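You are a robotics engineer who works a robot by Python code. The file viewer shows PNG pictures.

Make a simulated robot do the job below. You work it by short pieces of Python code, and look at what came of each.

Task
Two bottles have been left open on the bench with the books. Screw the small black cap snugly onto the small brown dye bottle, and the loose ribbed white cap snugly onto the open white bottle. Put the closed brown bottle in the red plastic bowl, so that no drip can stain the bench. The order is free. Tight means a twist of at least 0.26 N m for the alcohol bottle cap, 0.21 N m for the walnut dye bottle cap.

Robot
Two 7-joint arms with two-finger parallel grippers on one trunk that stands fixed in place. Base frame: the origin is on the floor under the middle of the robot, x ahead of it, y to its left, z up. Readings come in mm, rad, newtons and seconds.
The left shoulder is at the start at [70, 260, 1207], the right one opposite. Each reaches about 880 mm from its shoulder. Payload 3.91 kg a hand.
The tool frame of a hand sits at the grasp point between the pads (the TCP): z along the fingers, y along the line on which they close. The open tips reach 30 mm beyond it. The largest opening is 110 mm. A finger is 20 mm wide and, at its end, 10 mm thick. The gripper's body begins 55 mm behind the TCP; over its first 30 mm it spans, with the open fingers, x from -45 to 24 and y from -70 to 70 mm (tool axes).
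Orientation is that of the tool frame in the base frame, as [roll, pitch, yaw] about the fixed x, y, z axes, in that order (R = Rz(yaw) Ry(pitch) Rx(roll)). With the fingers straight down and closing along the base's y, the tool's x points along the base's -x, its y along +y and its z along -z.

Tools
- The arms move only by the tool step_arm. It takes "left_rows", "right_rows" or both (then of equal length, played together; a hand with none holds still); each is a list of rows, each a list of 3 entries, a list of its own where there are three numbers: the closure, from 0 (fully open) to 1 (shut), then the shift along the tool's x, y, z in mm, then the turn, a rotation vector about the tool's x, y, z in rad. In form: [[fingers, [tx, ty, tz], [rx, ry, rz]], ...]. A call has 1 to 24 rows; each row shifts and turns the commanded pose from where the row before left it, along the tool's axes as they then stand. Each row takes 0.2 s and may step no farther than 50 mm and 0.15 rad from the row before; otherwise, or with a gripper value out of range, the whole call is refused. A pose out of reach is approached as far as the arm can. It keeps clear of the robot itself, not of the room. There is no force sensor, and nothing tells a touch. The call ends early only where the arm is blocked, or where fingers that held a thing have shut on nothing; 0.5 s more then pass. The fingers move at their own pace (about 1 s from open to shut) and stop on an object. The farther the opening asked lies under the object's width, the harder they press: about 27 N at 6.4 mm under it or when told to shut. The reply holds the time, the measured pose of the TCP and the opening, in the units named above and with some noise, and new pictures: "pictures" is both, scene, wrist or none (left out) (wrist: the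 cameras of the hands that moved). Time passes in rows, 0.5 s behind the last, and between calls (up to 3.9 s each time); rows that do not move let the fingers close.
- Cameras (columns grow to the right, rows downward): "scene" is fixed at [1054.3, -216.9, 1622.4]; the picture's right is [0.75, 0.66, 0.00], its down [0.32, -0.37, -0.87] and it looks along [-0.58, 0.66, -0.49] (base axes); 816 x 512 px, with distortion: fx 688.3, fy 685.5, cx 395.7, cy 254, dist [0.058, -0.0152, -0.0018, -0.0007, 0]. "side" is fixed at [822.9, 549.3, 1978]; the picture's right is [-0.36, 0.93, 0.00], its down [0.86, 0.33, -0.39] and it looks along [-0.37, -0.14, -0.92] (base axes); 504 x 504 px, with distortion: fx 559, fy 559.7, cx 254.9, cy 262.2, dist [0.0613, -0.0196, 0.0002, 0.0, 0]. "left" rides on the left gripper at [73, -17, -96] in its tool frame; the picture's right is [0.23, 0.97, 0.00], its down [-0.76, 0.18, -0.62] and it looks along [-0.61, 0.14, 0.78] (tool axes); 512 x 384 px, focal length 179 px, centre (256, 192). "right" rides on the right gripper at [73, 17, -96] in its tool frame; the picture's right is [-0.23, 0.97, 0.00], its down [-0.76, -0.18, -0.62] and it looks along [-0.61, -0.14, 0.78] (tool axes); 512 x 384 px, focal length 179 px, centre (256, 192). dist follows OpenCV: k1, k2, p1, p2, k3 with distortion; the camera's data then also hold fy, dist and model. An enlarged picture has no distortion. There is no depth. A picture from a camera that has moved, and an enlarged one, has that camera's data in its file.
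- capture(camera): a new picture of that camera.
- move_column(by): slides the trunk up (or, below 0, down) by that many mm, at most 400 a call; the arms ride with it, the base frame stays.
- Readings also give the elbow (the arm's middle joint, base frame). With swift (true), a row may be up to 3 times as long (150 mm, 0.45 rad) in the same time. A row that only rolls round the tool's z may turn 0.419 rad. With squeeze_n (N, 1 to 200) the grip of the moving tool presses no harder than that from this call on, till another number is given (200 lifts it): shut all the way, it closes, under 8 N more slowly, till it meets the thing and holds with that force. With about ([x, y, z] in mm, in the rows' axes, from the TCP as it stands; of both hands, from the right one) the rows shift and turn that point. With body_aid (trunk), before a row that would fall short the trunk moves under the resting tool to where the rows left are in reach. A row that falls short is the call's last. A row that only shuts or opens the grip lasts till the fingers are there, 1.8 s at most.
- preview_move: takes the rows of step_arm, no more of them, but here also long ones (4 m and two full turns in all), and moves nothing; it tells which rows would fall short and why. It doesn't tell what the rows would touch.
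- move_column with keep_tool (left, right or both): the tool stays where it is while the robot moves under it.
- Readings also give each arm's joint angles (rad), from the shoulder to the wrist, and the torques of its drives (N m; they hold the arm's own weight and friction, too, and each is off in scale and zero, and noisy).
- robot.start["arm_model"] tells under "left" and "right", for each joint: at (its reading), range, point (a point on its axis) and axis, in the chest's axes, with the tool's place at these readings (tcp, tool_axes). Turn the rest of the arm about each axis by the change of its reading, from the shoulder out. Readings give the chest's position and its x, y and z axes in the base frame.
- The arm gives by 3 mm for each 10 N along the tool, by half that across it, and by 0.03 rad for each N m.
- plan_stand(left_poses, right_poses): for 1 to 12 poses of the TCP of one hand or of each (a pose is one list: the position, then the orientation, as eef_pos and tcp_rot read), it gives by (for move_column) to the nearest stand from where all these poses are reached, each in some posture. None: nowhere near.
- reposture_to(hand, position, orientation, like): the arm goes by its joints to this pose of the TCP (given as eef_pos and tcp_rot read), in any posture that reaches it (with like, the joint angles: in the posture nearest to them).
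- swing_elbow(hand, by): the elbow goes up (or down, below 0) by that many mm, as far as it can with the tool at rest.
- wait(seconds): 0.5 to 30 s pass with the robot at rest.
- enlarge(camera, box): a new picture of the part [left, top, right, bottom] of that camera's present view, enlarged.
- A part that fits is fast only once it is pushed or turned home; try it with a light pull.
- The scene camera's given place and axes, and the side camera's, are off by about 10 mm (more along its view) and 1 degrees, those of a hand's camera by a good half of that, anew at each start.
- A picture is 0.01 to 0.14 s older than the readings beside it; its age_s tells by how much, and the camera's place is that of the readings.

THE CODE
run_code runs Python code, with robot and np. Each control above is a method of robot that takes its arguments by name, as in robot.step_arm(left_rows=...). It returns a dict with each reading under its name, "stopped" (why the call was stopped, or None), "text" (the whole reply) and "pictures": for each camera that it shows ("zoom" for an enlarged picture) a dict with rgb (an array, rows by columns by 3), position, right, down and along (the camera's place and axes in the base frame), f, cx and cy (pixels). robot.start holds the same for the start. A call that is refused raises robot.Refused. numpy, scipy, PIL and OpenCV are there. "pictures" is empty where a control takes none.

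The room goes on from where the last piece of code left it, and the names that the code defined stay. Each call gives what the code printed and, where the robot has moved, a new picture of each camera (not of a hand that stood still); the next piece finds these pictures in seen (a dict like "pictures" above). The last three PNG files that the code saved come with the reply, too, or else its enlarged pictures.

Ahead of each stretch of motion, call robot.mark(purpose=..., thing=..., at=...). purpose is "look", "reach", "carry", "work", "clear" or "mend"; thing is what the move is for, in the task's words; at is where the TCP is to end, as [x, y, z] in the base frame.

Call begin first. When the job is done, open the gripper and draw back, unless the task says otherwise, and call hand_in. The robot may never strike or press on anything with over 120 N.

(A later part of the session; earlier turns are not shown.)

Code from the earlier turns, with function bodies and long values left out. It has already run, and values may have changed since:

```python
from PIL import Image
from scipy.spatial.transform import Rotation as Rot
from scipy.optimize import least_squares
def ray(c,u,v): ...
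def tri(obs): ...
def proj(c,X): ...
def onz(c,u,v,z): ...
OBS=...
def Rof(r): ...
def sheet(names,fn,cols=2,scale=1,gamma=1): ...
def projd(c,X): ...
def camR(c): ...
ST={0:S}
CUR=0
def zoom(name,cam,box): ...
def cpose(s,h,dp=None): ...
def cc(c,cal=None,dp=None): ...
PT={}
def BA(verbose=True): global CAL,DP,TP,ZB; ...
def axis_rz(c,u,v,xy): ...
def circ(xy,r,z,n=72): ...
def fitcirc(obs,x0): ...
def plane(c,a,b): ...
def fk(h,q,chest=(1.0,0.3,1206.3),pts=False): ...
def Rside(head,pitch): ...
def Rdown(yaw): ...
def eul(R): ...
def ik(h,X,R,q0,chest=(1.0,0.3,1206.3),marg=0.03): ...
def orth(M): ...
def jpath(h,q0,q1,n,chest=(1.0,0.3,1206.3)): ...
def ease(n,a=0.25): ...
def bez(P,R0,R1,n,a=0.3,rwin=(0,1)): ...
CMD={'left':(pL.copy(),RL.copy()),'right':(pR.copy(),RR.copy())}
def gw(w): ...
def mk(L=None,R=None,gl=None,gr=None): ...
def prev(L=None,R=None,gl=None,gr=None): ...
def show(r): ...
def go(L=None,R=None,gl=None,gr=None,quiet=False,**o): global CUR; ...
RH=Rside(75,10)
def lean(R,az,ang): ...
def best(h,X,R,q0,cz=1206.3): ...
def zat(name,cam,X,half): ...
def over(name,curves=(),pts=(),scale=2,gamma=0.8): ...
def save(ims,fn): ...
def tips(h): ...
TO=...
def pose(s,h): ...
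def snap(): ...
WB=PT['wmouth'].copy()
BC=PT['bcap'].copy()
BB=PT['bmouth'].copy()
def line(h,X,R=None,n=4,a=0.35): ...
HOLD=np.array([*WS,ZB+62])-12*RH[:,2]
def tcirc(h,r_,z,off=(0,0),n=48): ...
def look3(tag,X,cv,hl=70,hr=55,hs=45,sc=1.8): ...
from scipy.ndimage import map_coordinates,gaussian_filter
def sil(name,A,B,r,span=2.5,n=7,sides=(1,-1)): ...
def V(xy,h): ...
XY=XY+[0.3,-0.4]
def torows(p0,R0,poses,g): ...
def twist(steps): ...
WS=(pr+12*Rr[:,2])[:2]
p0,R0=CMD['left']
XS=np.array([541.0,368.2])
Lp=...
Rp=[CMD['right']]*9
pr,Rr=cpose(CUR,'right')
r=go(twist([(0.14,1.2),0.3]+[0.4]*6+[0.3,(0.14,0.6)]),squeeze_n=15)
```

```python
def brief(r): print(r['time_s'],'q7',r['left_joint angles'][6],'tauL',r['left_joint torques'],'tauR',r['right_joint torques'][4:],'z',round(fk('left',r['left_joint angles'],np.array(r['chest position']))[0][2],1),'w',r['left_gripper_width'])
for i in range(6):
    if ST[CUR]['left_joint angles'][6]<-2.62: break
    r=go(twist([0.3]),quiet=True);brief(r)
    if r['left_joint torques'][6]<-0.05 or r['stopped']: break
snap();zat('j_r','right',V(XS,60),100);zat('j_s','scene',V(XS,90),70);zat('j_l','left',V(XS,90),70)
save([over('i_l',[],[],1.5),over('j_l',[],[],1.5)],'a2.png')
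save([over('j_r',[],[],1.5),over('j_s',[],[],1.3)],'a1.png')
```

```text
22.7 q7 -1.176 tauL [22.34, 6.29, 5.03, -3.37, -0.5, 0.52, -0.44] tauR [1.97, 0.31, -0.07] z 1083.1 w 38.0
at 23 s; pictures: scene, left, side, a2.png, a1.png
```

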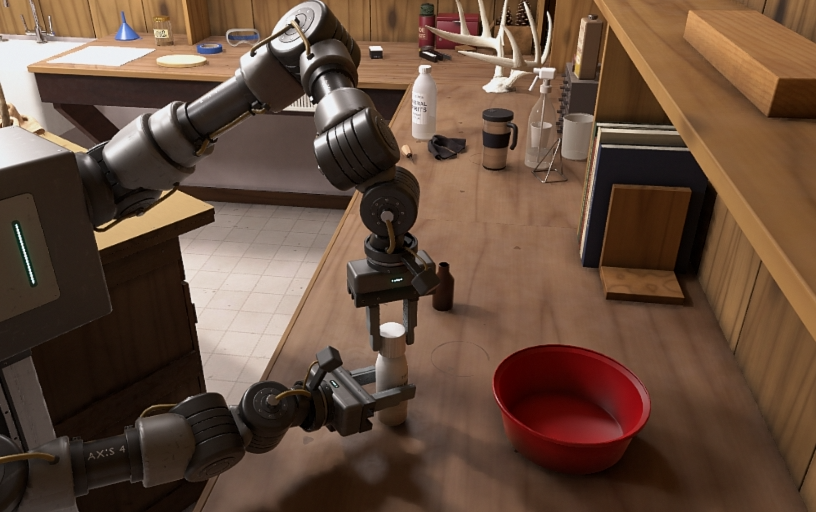

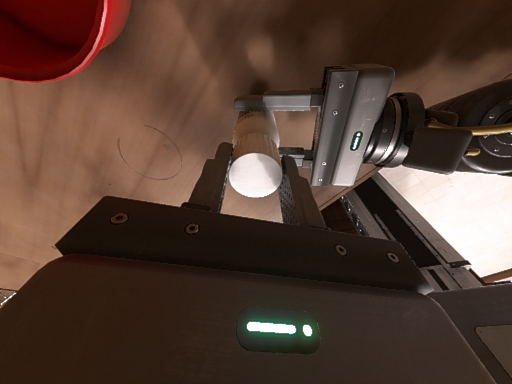

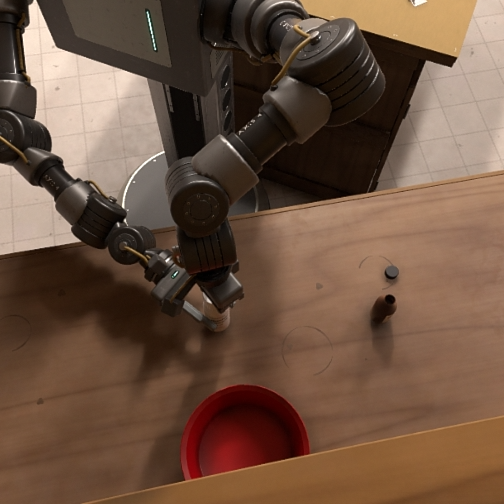

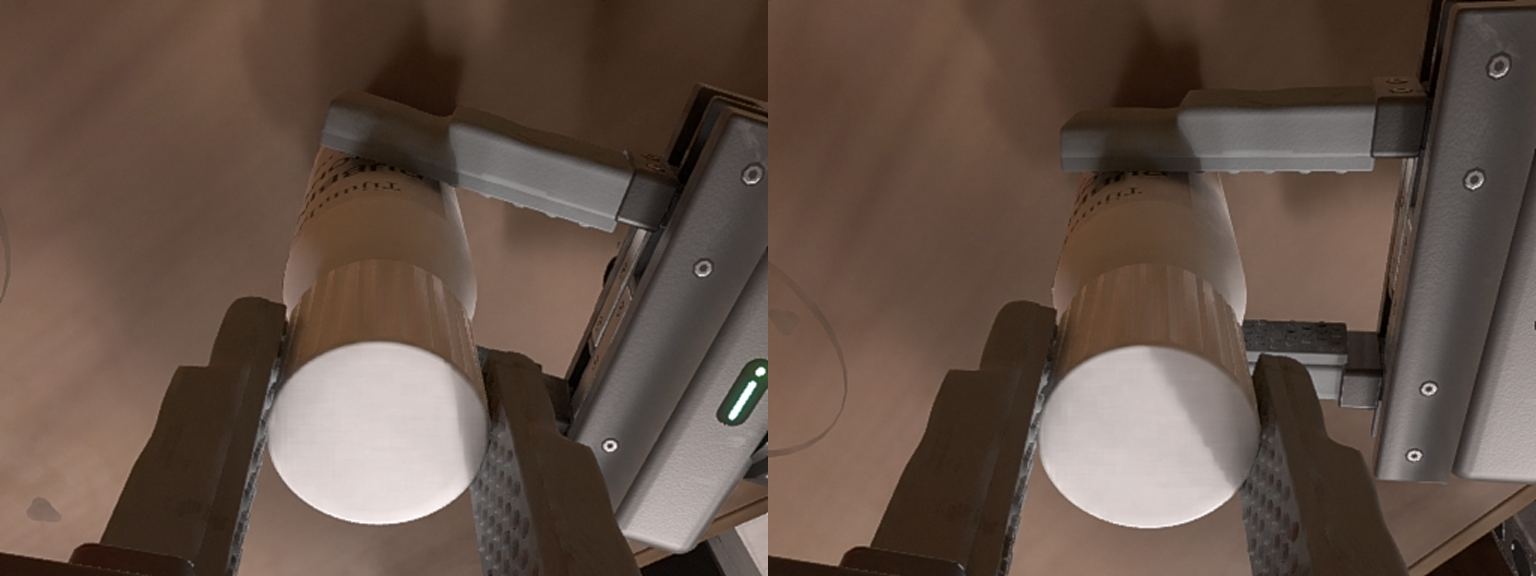

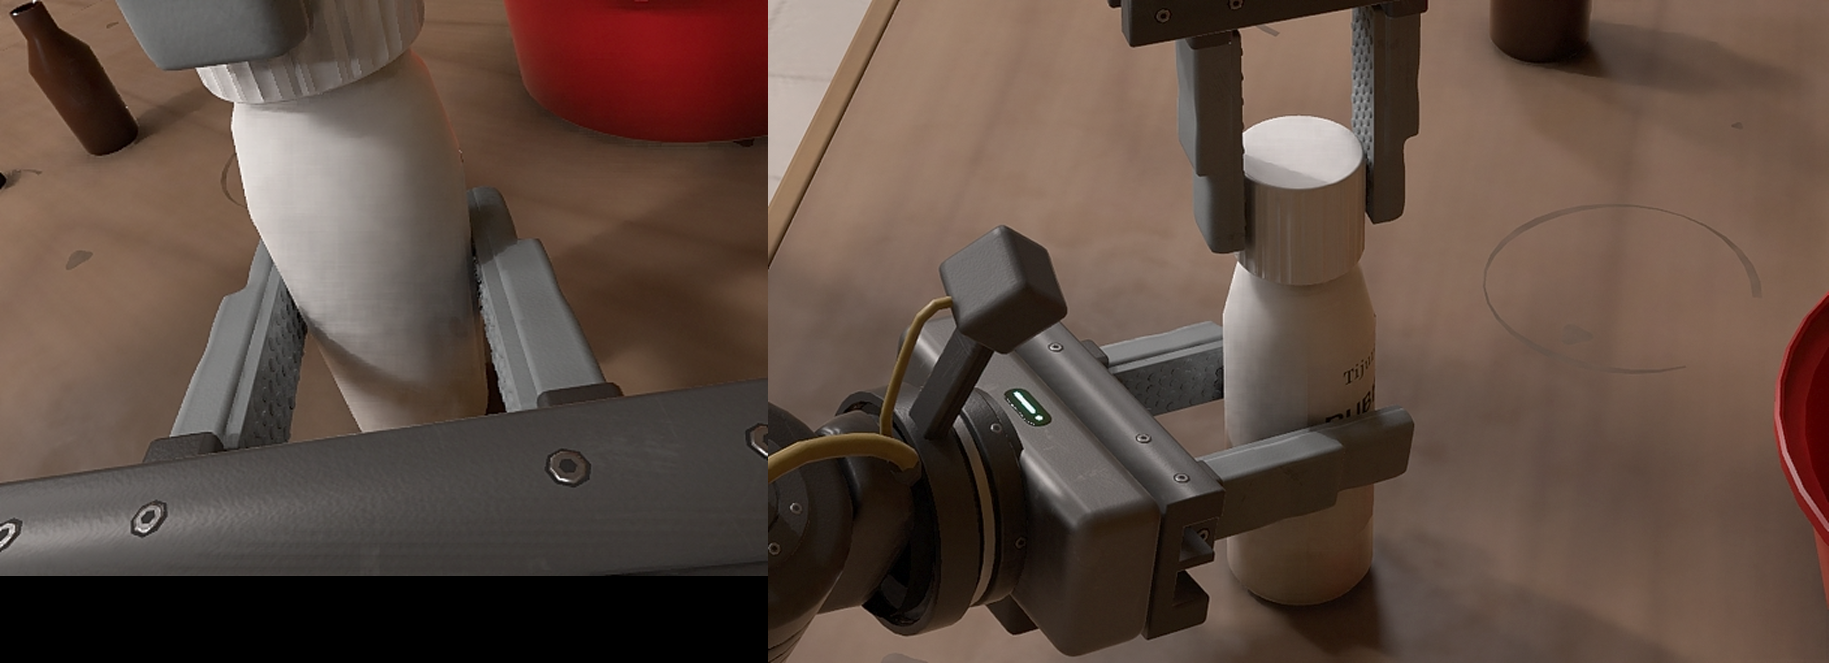

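```python
def rest(s=0.5):
    global CUR
    r=robot.wait(seconds=s);CUR+=1;ST[CUR]=r;return r
r=rest();show(r)
def unwrap(name,xy,r_,h0,h1,a0,a1,n=900,m=60):
    c=cc(name);a=np.radians(np.linspace(a0,a1,n));h=np.linspace(h1,h0,m);A,H=np.meshgrid(a,h)
    uv=proj(c,np.stack([xy[0]+r_*np.cos(A),xy[1]+r_*np.sin(A),ZB+H],-1))
    g=map_coordinates(c['rgb'].astype(float).mean(2),[uv[...,1]-.5,uv[...,0]-.5],order=1);g=g-gaussian_filter(g,40)
    return np.clip(128+g*6,0,255).astype(np.uint8)
Image.fromarray(np.vstack([unwrap(k,XS,19.7,123,130,-140,-20) for k in ['i_r','j_r']]+[unwrap(k,XS,19.7,125,145,-140,-20) for k in ['i_s','j_s']])).save('a1.png')
```

```text
t 23.2 stopped None chest [-0.1, 1.1, 1207.2]
left [ 541.3  368.5 1082.5] err [0.3 0.3 1.1] [-0.003 -0.008  0.008] w 38.0 
   q [-0.801, 2.529, 0.663, 1.696, -1.089, 0.548, -1.176] tau [21.89, 6.47, 5.52, -3.46, -0.67, 0.51, -0.48]
right [538.4 359.5 984. ] err [0.868 2.821 0.457] [-0.002 -0.007 -0.004] w 45.0 
   q [1.11, -0.319, -1.48, 0.991, -0.112, -0.059, -2.068] tau [26.09, -4.46, 12.09, 2.65, 1.91, 0.36, -0.05]
at 23 s; pictures: scene, side, a1.png
```

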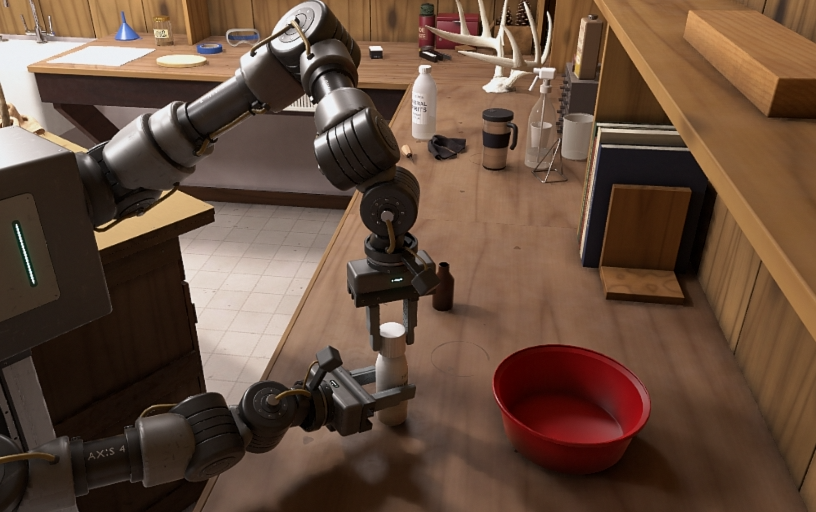

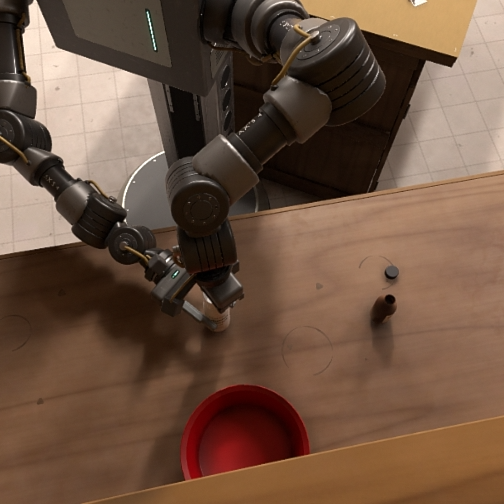

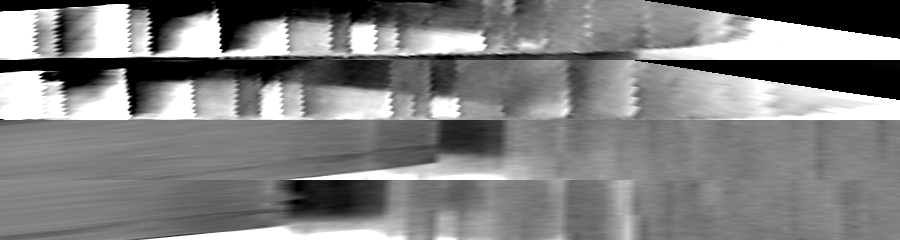

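```python
robot.mark(purpose='clear',thing='white bottle',at=[float(a) for a in HOLD])
r=go(None,[CMD['right']],gr=gw(70),quiet=True);print(r['right_gripper_width'],r['left_joint torques'])
assert r['right_gripper_width']>60
p0,R0=CMD['left'];print(p0)
Lp=bez([p0,[*XS,1093],[*WB[:2],1093],[*WB[:2],1081.2]],R0,R0@Rot.from_rotvec([0,0,0.27]).as_matrix(),7,rwin=(0.1,0.9))
prev(Lp)
robot.mark(purpose='carry',thing='white bottle',at=[float(a) for a in Lp[-1][0]])
r=go(Lp);snap()
zat('k_r','right',V(WB,60),100);zat('k_s','scene',V(WB,90),70);zat('k_d','side',V(WB,50),42)
save([over('k_r',[circ(WB,22.6,ZB,48)],[],1.3),over('k_s',[circ(WB,22.6,ZB,48),circ(WB,22.9,ZB+96.5,48)],[],1.3)],'a1.png')
```

```text
70.2 [23.35, 7.07, 5.71, -5.35, 0.04, -0.06, 0.2]
[ 541.   368.2 1081.4]
left_rows 7 max step 12.4 0.069
every row is in reach
t 26.0 stopped None chest [0.0, -1.1, 1205.0]
left [ 554.4  422.6 1081.5] err [-0.426  1.38   0.3  ] [-0.003  0.001 -0.001] w 38.0 
   q [-0.819, 2.492, 0.611, 1.552, -1.136, 0.585, -1.644] tau [23.55, 7.56, 5.67, -5.21, 0.2, -0.03, 0.12]
right [538.2 358.6 984.4] err [0.668 1.921 0.857] [ 0.003 -0.003 -0.003] w 70.2 
   q [1.112, -0.319, -1.477, 0.986, -0.115, -0.049, -2.065] tau [25.66, -6.43, 10.75, 3.47, 1.47, 0.58, -0.16]
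at 26 s; pictures: scene, right, left, side, a1.png
```

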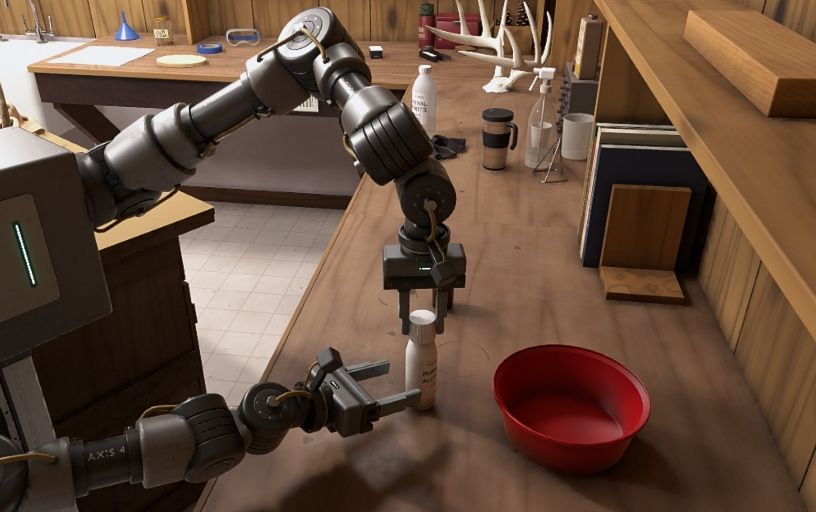

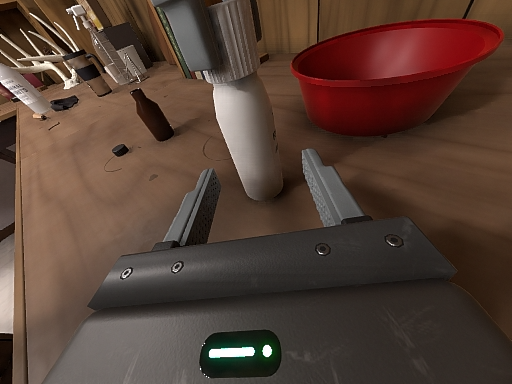

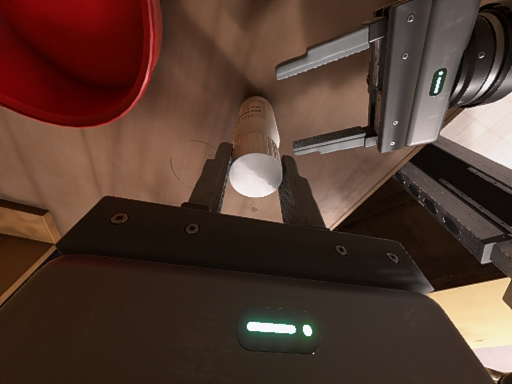

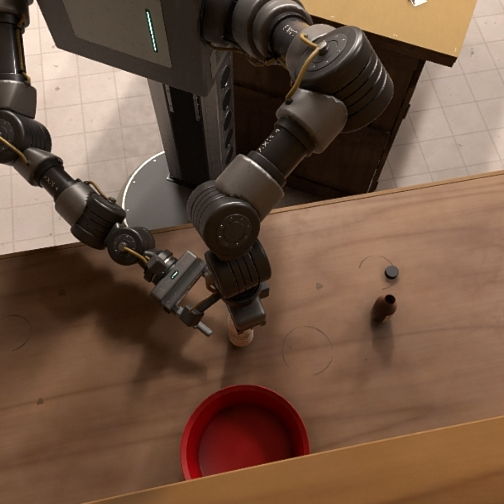

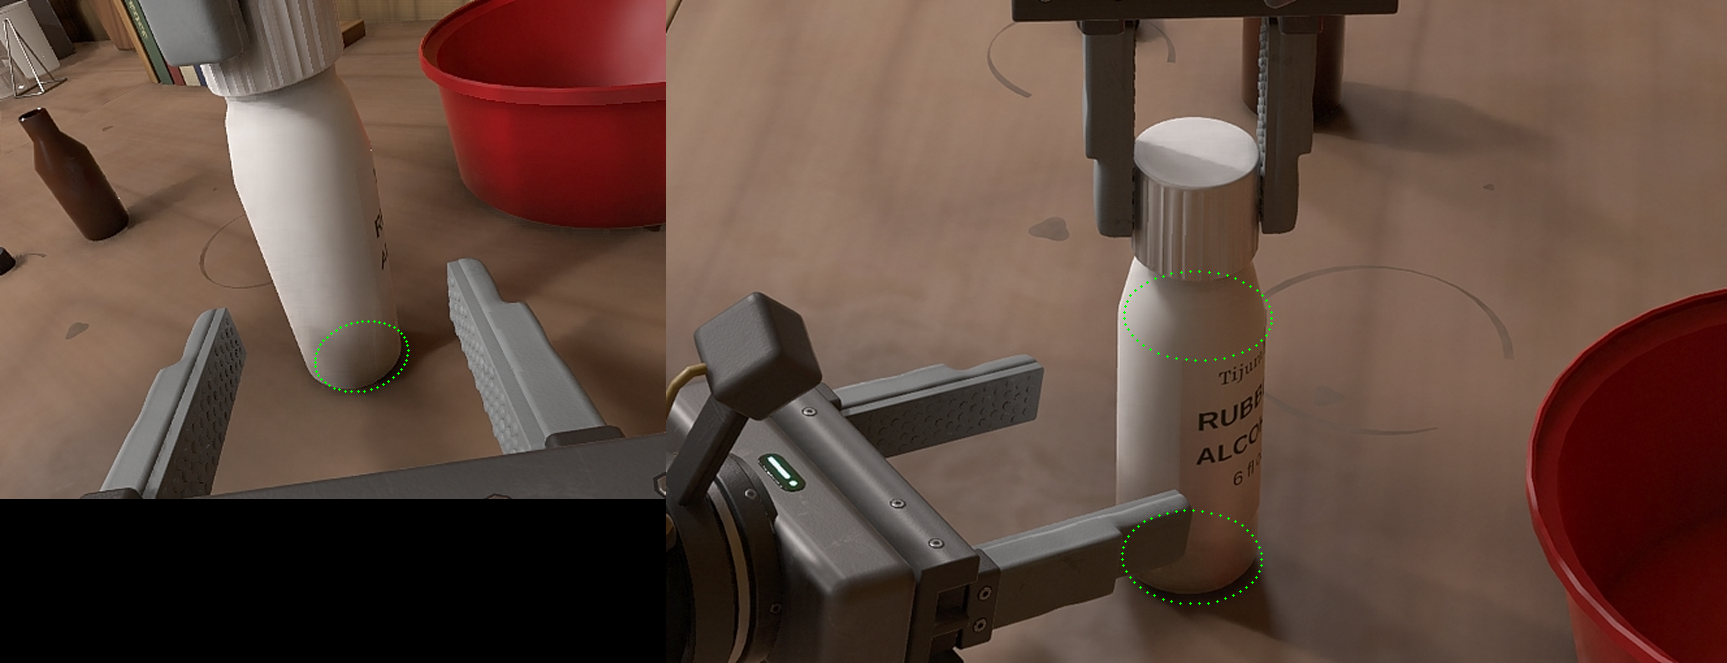

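```python
BS=np.array([440.,378.]);RH2=Rside(87,12);HOLD2=V(BS,42)-12*RH2[:,2]
p0,R0=CMD['left'];print(np.degrees(eul(R0)))
p1=p0+[0,0,-1.2]
L0=[(p1,R0),(p1,R0)]
n=21
Lp=L0+bez([p1,[*WB[:2],1170],[520,450,1150],[330,620,1130],[*BC[:2],1080],[*BC[:2],970]],R0,Rdown(90),n,a=0.12,rwin=(0.05,1))
Rp=[CMD['right']]*6+bez([CMD['right'][0],[520,335,983],[445,335,972],HOLD2],RH,RH2,12)
Rp+=[Rp[-1]]*(len(Lp)-len(Rp))
gl=[1,gw(62)]+[gw(62)]*6+[gw(48)]*(n-6)
def hull(X,R,w):
    P=[(a,b*(w/2+c),z) for a in(-10,10) for b in(-1,1) for c in (0,15) for z in (30,0,-30)]+[(a,b,-55) for a in(-24,24) for b in(-55,0,55)]+[(-45,b,-55) for b in(-18,18)]+[(100,b,-90) for b in(-35,35)]
    return X+np.array(P)@R.T
def dcyl(P,xy,r_,top):
    dr=np.maximum(0,np.linalg.norm(P[:,:2]-xy[:2],axis=1)-r_);dz=np.maximum(0,P[:,2]-top);return round(float(np.hypot(dr,dz).min()))
for (X,R),(Y,Q),g in zip(Lp,Rp,gl):
    H=hull(X,R,110*(1-g));print(X,'L-white',dcyl(H,WB,20,1076),'L-brown',dcyl(H,BB,20,1010),'R-white',dcyl(hull(Y,Q,66),WB,23,1076))
prev(Lp,Rp,gl=gl,gr=gw(66))
print(ik('right',HOLD2,RH2,np.array(ST[CUR]['right_joint angles'])))
```

```text
[180.      0.    -46.988]
[ 554.826  421.22  1080.   ] L-white 0 L-brown 242 R-white 25
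[ 554.826  421.22  1080.   ] L-white 13 L-brown 242 R-white 25
[ 554.78   421.258 1084.912] L-white 13 L-brown 244 R-white 25
[ 553.853  422.039 1099.59 ] L-white 12 L-brown 246 R-white 25
[ 546.945  427.998 1122.077] L-white 19 L-brown 239 R-white 25
[ 531.523  441.604 1135.259] L-white 32 L-brown 220 R-white 25
[ 513.465  457.827 1139.845] L-white 42 L-brown 196 R-white 26
[ 495.185  474.497 1140.432] L-white 55 L-brown 173 R-white 27
[ 477.044  491.268 1138.854] L-white 68 L-brown 155 R-white 29
[ 459.114  508.066 1135.807] L-white 84 L-brown 136 R-white 31
[ 441.43   524.867 1131.57 ] L-white 102 L-brown 119 R-white 34
[ 424.03   541.649 1126.221] L-white 122 L-brown 103 R-white 36
[ 406.978  558.374 1119.707] L-white 143 L-brown 89 R-white 39
[ 390.378  574.978 1111.857] L-white 165 L-brown 80 R-white 43
[ 374.403  591.337 1102.374] L-white 188 L-brown 75 R-white 47
[ 359.36   607.211 1090.79 ] L-white 208 L-brown 69 R-white 48
[ 345.786  622.117 1076.46 ] L-white 220 L-brown 54 R-white 48
[ 334.553  635.167 1058.73 ] L-white 231 L-brown 37 R-white 48
[ 326.673  645.123 1037.547] L-white 240 L-brown 30 R-white 48
[ 322.425  651.238 1013.983] L-white 248 L-brown 31 R-white 48
[320.892 653.968 989.64 ] L-white 253 L-brown 33 R-white 48
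[320.688 654.464 974.913] L-white 255 L-brown 30 R-white 48
[320.679 654.493 970.   ] L-white 255 L-brown 28 R-white 48
left_rows 23 max step 24.8 0.136
right_rows 23 max step 13.5 0.025
every row is in reach
(array([ 1.074, -0.285, -1.55 ,  1.199, -0.179, -0.06 , -2.072]), np.float64(0.00013578435006411467))
at 26 s; pictures: scene, side
```

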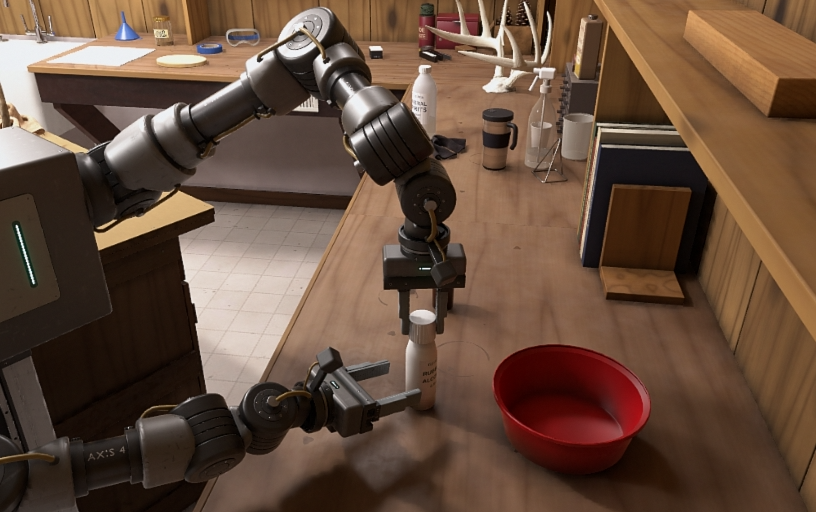

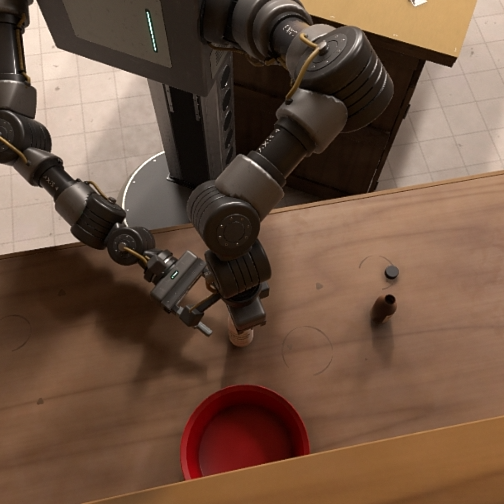

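```python
robot.mark(purpose='clear',thing='white bottle',at=[float(a) for a in p1])
r=go(Lp[:2],gl=gl[:2],quiet=True);print(r['left_gripper_width'])
assert r['left_gripper_width']>56
robot.mark(purpose='reach',thing='small black cap',at=[float(a) for a in (*BC[:2],951.5)])
r=go(Lp[2:],Rp[2:],gl=gl[2:],gr=gw(66),squeeze_n=200);snap()
zat('m_l','left',BC,60);zat('m_r','right',BC+[0,0,10],33);zat('m_s','scene',BC+[0,0,10],43)
cv=[circ(BC,13.2,BC[2]-0.5,36),circ(BC,13.2,ZB,36)]
save([over('m_l',cv,tips('left')+[PT['ringB']],1.8),over('m_r',cv,tips('left'),1.8)],'a1.png')
save([over('m_s',cv,tips('left'),1.8)],'a2.png')
print(cpose(CUR,'left')[0],fk('left',r['left_joint angles'],np.array(r['chest position']))[0])
```

```text
61.9
t 31.6 stopped None chest [1.4, 1.0, 1206.7]
left [319.8 653.1 970. ] err [-0.879 -1.393  0.   ] [ 0.001  0.002 -0.001] w 48.0 
   q [0.035, 1.874, -0.358, 1.766, -1.201, 0.236, 0.178] tau [8.13, 25.45, 6.38, -2.96, 0.07, -0.09, 0.06]
right [439.4 367.4 964.5] err [0.014 1.122 0.546] [-0.001 -0.001  0.   ] w 66.1 
   q [1.077, -0.288, -1.548, 1.19, -0.183, -0.056, -2.072] tau [23.69, -6.57, 11.66, 3.44, 1.47, 0.54, -0.17]
[319.395 653.341 969.3  ] [320.946 653.989 970.292]
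at 32 s; pictures: scene, right, left, side, a1.png, a2.png
```

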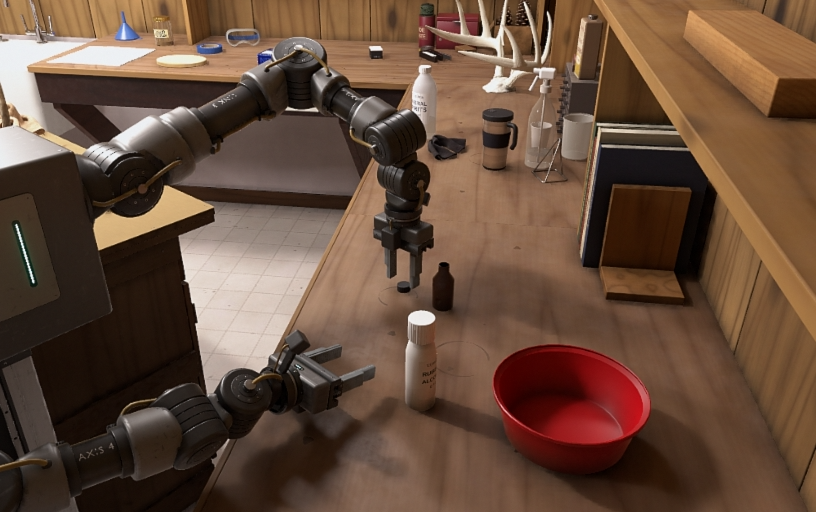

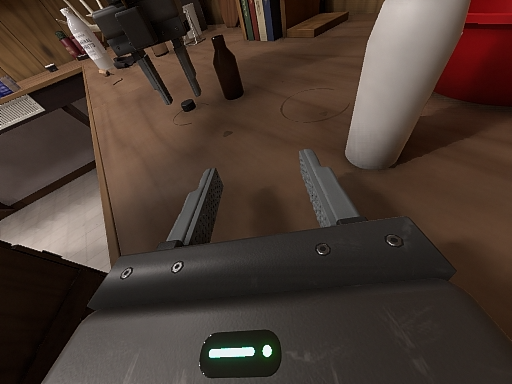

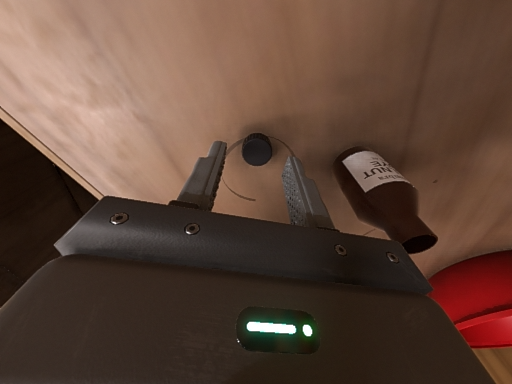

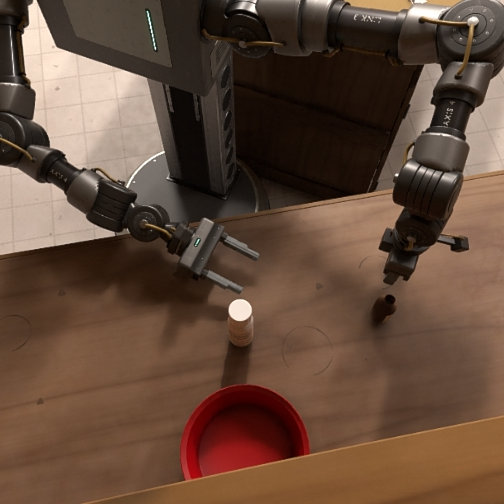

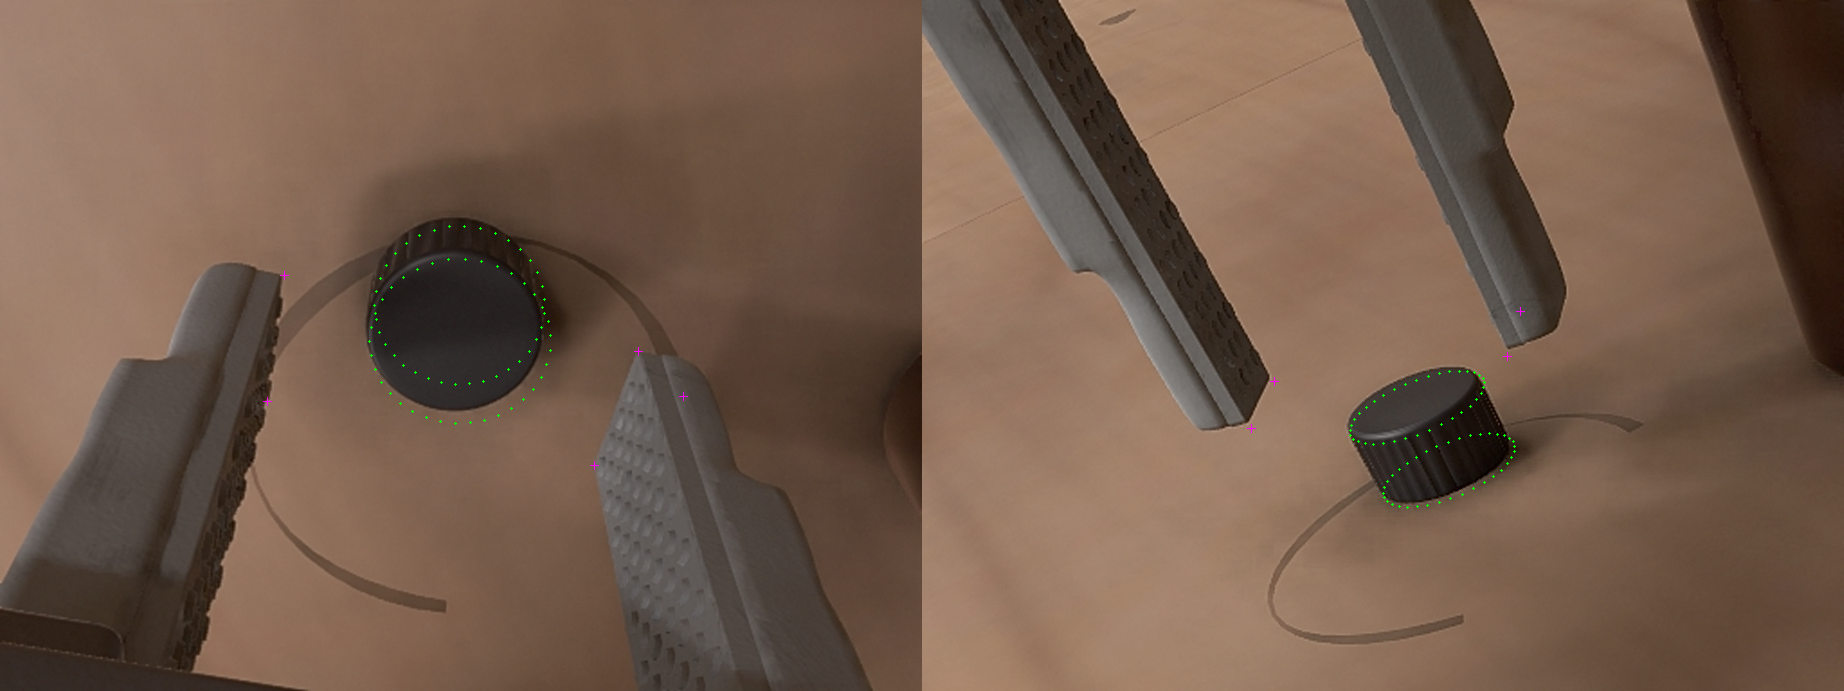

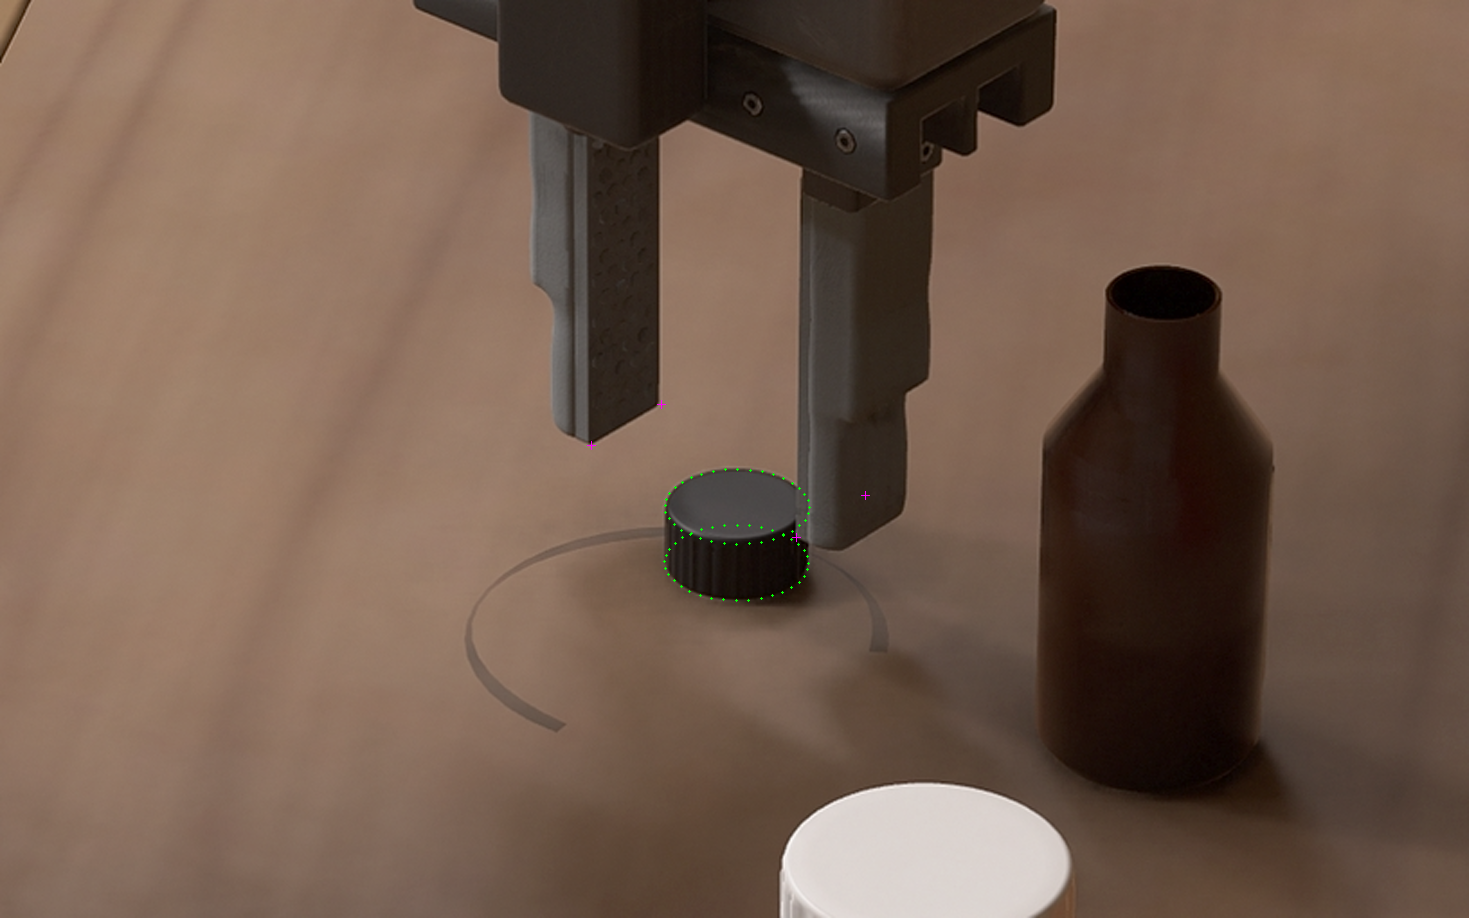

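```python
k=1.8
OBS['bcap']+=[('m_l',*(proj(cc('m_l'),BC)+np.array([-5,-10])/k)),('m_r',*(proj(cc('m_r'),BC)+np.array([-2,-3.5])/k))]
OBS['ringA']+=[('m_l',446/k,606/k),('m_r',(1463-922)/k,619/k)];OBS['ringB']+=[('m_r',(1636-922)/k,428/k)]
TO+=[('m_r','left',('pad',1,-1),(1269-922)/k,378/k,1),('m_r','left',('pad',-1,-1),(1248-922)/k,423/k,1),('m_r','left',('pad',-1,1),(1508-922)/k,349/k,1.5),('m_s','left',('pad',1,-1),659/k,404/k,1),('m_s','left',('pad',-1,-1),591/k,443/k,1)]
BA()
p,R=cpose(CUR,'left');print('true',p,'cmd',CMD['left'][0],'cap in tool',R.T@(PT['bcap']-p))
BC=PT['bcap'].copy();BB=PT['bmouth'].copy()
zat('m_l2','left',V(BB,70),70);zat('m_r2','right',V(BB,50),40)
cv=[circ(BB,10,BB[2],36),circ(BB,20,ZB,48),circ(BB,20,ZB+59.7,48)]
save([over('m_l2',cv,[],1.8,0.6),over('m_r2',cv,[],1.8,0.6)],'a1.png')
```

```text
cost 69.22487068773391 dof 147 ZB 919.0804468514667 0.3636536502820651 TP [  9.775  55.747  30.026  23.646  25.076  45.73  -63.751]
scene [ 1.072  1.349 -8.259] [0.502 0.313 0.053]
side [-5.407  1.99   7.199] [ 0.006  0.486 -0.478]
left [ 0.714  4.178 -0.508] [-0.662 -0.193 -0.002]
right [-2.08  -1.894 -2.214] [ 0.067 -0.027 -0.527]
wcap [539.902 315.826 952.647] [0.332 0.332 0.416]
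wmouth [ 554.741  421.681 1071.239] [0.334 0.376 0.424]
bcap [320.091 655.467 931.703] [0.373 0.438 0.407]
bmouth [ 412.943  658.492 1009.189] [0.39  0.463 0.475]
ringA [332.924 592.532 919.047] [0.355 0.413 0.367]
ringB [359.413 648.824 919.106] [0.378 0.473 0.373]
s1 [482.791 252.982 919.111] [0.337 0.32  0.367]
s2 [399.901 529.073 919.08 ] [0.324 0.376 0.373]
s3 [601.446  58.935 919.057] [0.538 0.49  0.376]
s4 [800.344 126.952 919.082] [0.649 0.535 0.375]
[(('rfB', 'right'), array([-1.02 , -3.011]))]
true [319.638 653.203 969.685] cmd [320.679 654.493 970.   ] cap in tool [ 2.234  0.507 37.983]
at 32 s; pictures: a1.png
```

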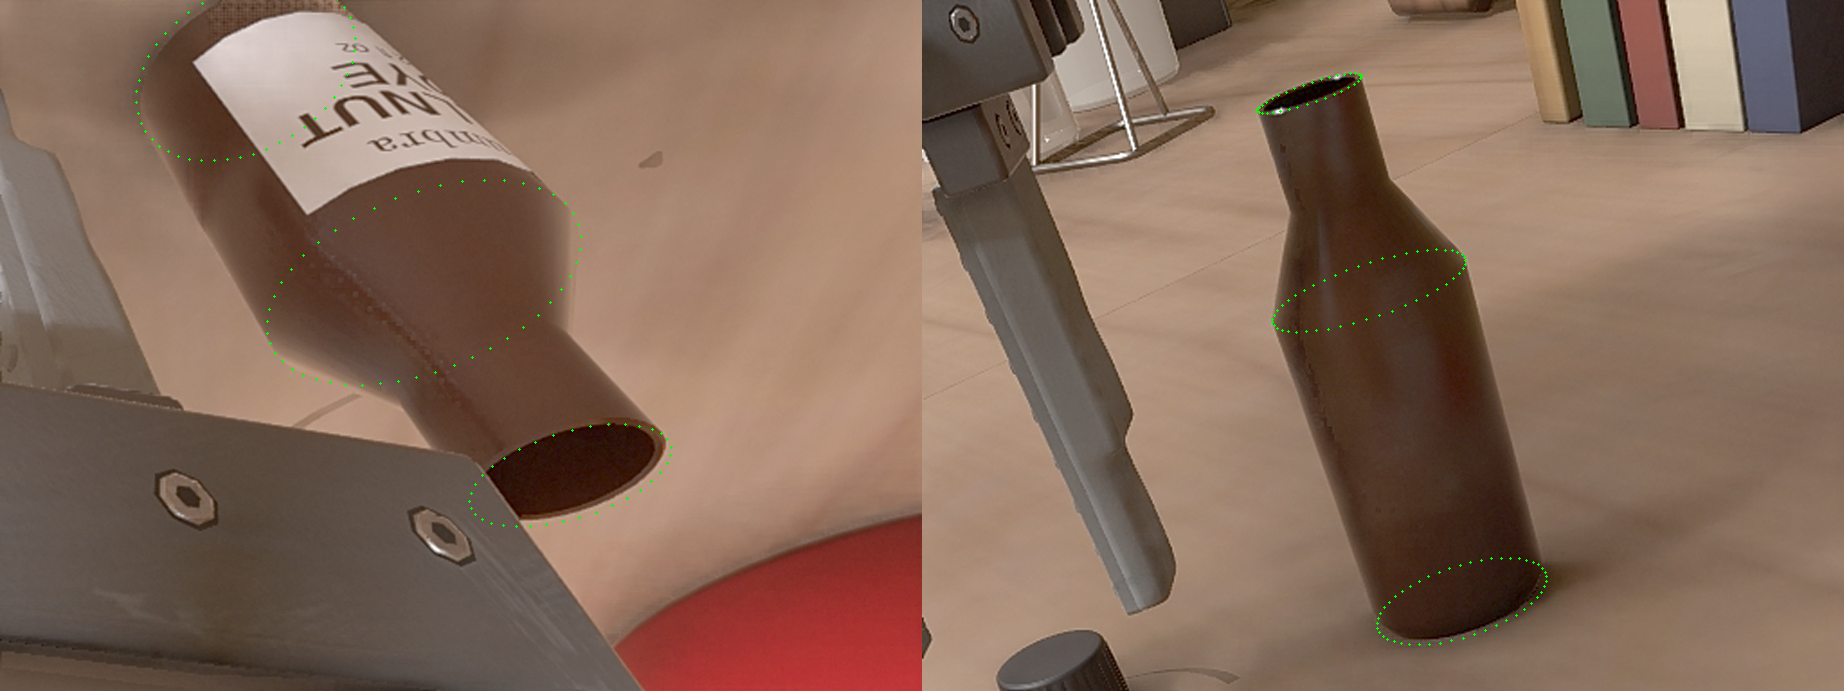

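```python
p0,R0=CMD['left'];T=p0+[0.3,2.0,-18.8]
r=go(bez([p0,T+[0,0,12],T],R0,R0,3),gl=gw(40));snap()
def cfit(name,C,r_,ax=(0,0,1),span=1.8,arc=None,n=48):
    "in-plane offset and radius of a circle, from its edge in one picture; arc: angles from the side facing the camera"
    c=cc(name);im=gaussian_filter(c['rgb'].astype(float)**0.6,(0.8,0.8,0));ax=np.array(ax,float);C=np.array(C,float)
    e1=c['position']-C;e1-=ax*(e1@ax);e1/=np.linalg.norm(e1);e2=np.cross(ax,e1);t=np.arange(-span,span,0.04);A=[];b=[]
    for a in np.radians(np.linspace(*(arc or (0,355)),n)):
        d=np.cos(a)*e1+np.sin(a)*e2;uv=proj(c,C+(r_+t)[:,None]*d)
        pr=np.stack([map_coordinates(im[...,j],[uv[:,1]-.5,uv[:,0]-.5],order=1) for j in range(3)],1)
        b.append(t[np.argmax(gaussian_filter(np.linalg.norm(np.gradient(pr,axis=0),axis=1),3))]);A.append([np.cos(a),np.sin(a),1])
    A,b=np.array(A),np.array(b);s=least_squares(lambda x:A@x-b,np.zeros(3),loss='cauchy',f_scale=0.1)
    return s.x[0]*e1+s.x[1]*e2,round(r_+s.x[2],2),round(float(np.median(np.abs(s.fun))),2)
zat('n_l','left',BC,45);zat('n_r','right',BC+[0,0,5],33);zat('n_s','scene',BC+[0,0,10],43)
cv=[circ(BC,13.2,BC[2]-0.7,36),circ(BC,13.2,ZB,36)]
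save([over('n_l',cv,tips('left'),1.8),over('n_r',cv,tips('left'),1.8)],'a1.png')
save([over('n_s',cv,tips('left'),1.8)],'a2.png')
p,R=cpose(CUR,'left');d,rr,e=cfit('n_l',BC-[0,0,.7],13.1,arc=(85,275));print(p,d,rr,e,'in tool',R.T@(BC+d-p))
d,rr,e=cfit('n_l',V(BC,0.3),13.1,arc=(-75,75));print(d,rr,e,'in tool',R.T@(BC+d-p))
```

```text
t 32.5 stopped None chest [1.5, 1.0, 1206.7]
left [321.8 657.4 951.5] err [0.821 0.907 0.3  ] [-0.001  0.002 -0.001] w 40.0 
   q [0.005, 1.84, -0.356, 1.742, -1.185, 0.208, 0.161] tau [9.26, 26.29, 6.02, -2.23, 0.12, -0.14, 0.16]
right [439.5 367.4 964.4] err [0.114 1.122 0.446] [-0.001 -0.001  0.   ] w 66.1 
   q [1.077, -0.288, -1.548, 1.19, -0.183, -0.056, -2.072] tau [23.45, -7.0, 11.75, 3.45, 1.45, 0.6, -0.16]
[321.294 657.095 951.373] [0.831 0.251 0.   ] 12.94 0.02 in tool [-1.358 -0.34  19.672]
[0.797 0.332 0.   ] 13.04 0.03 in tool [-1.277 -0.374 19.672]
at 33 s; pictures: scene, left, side, a1.png, a2.png
```

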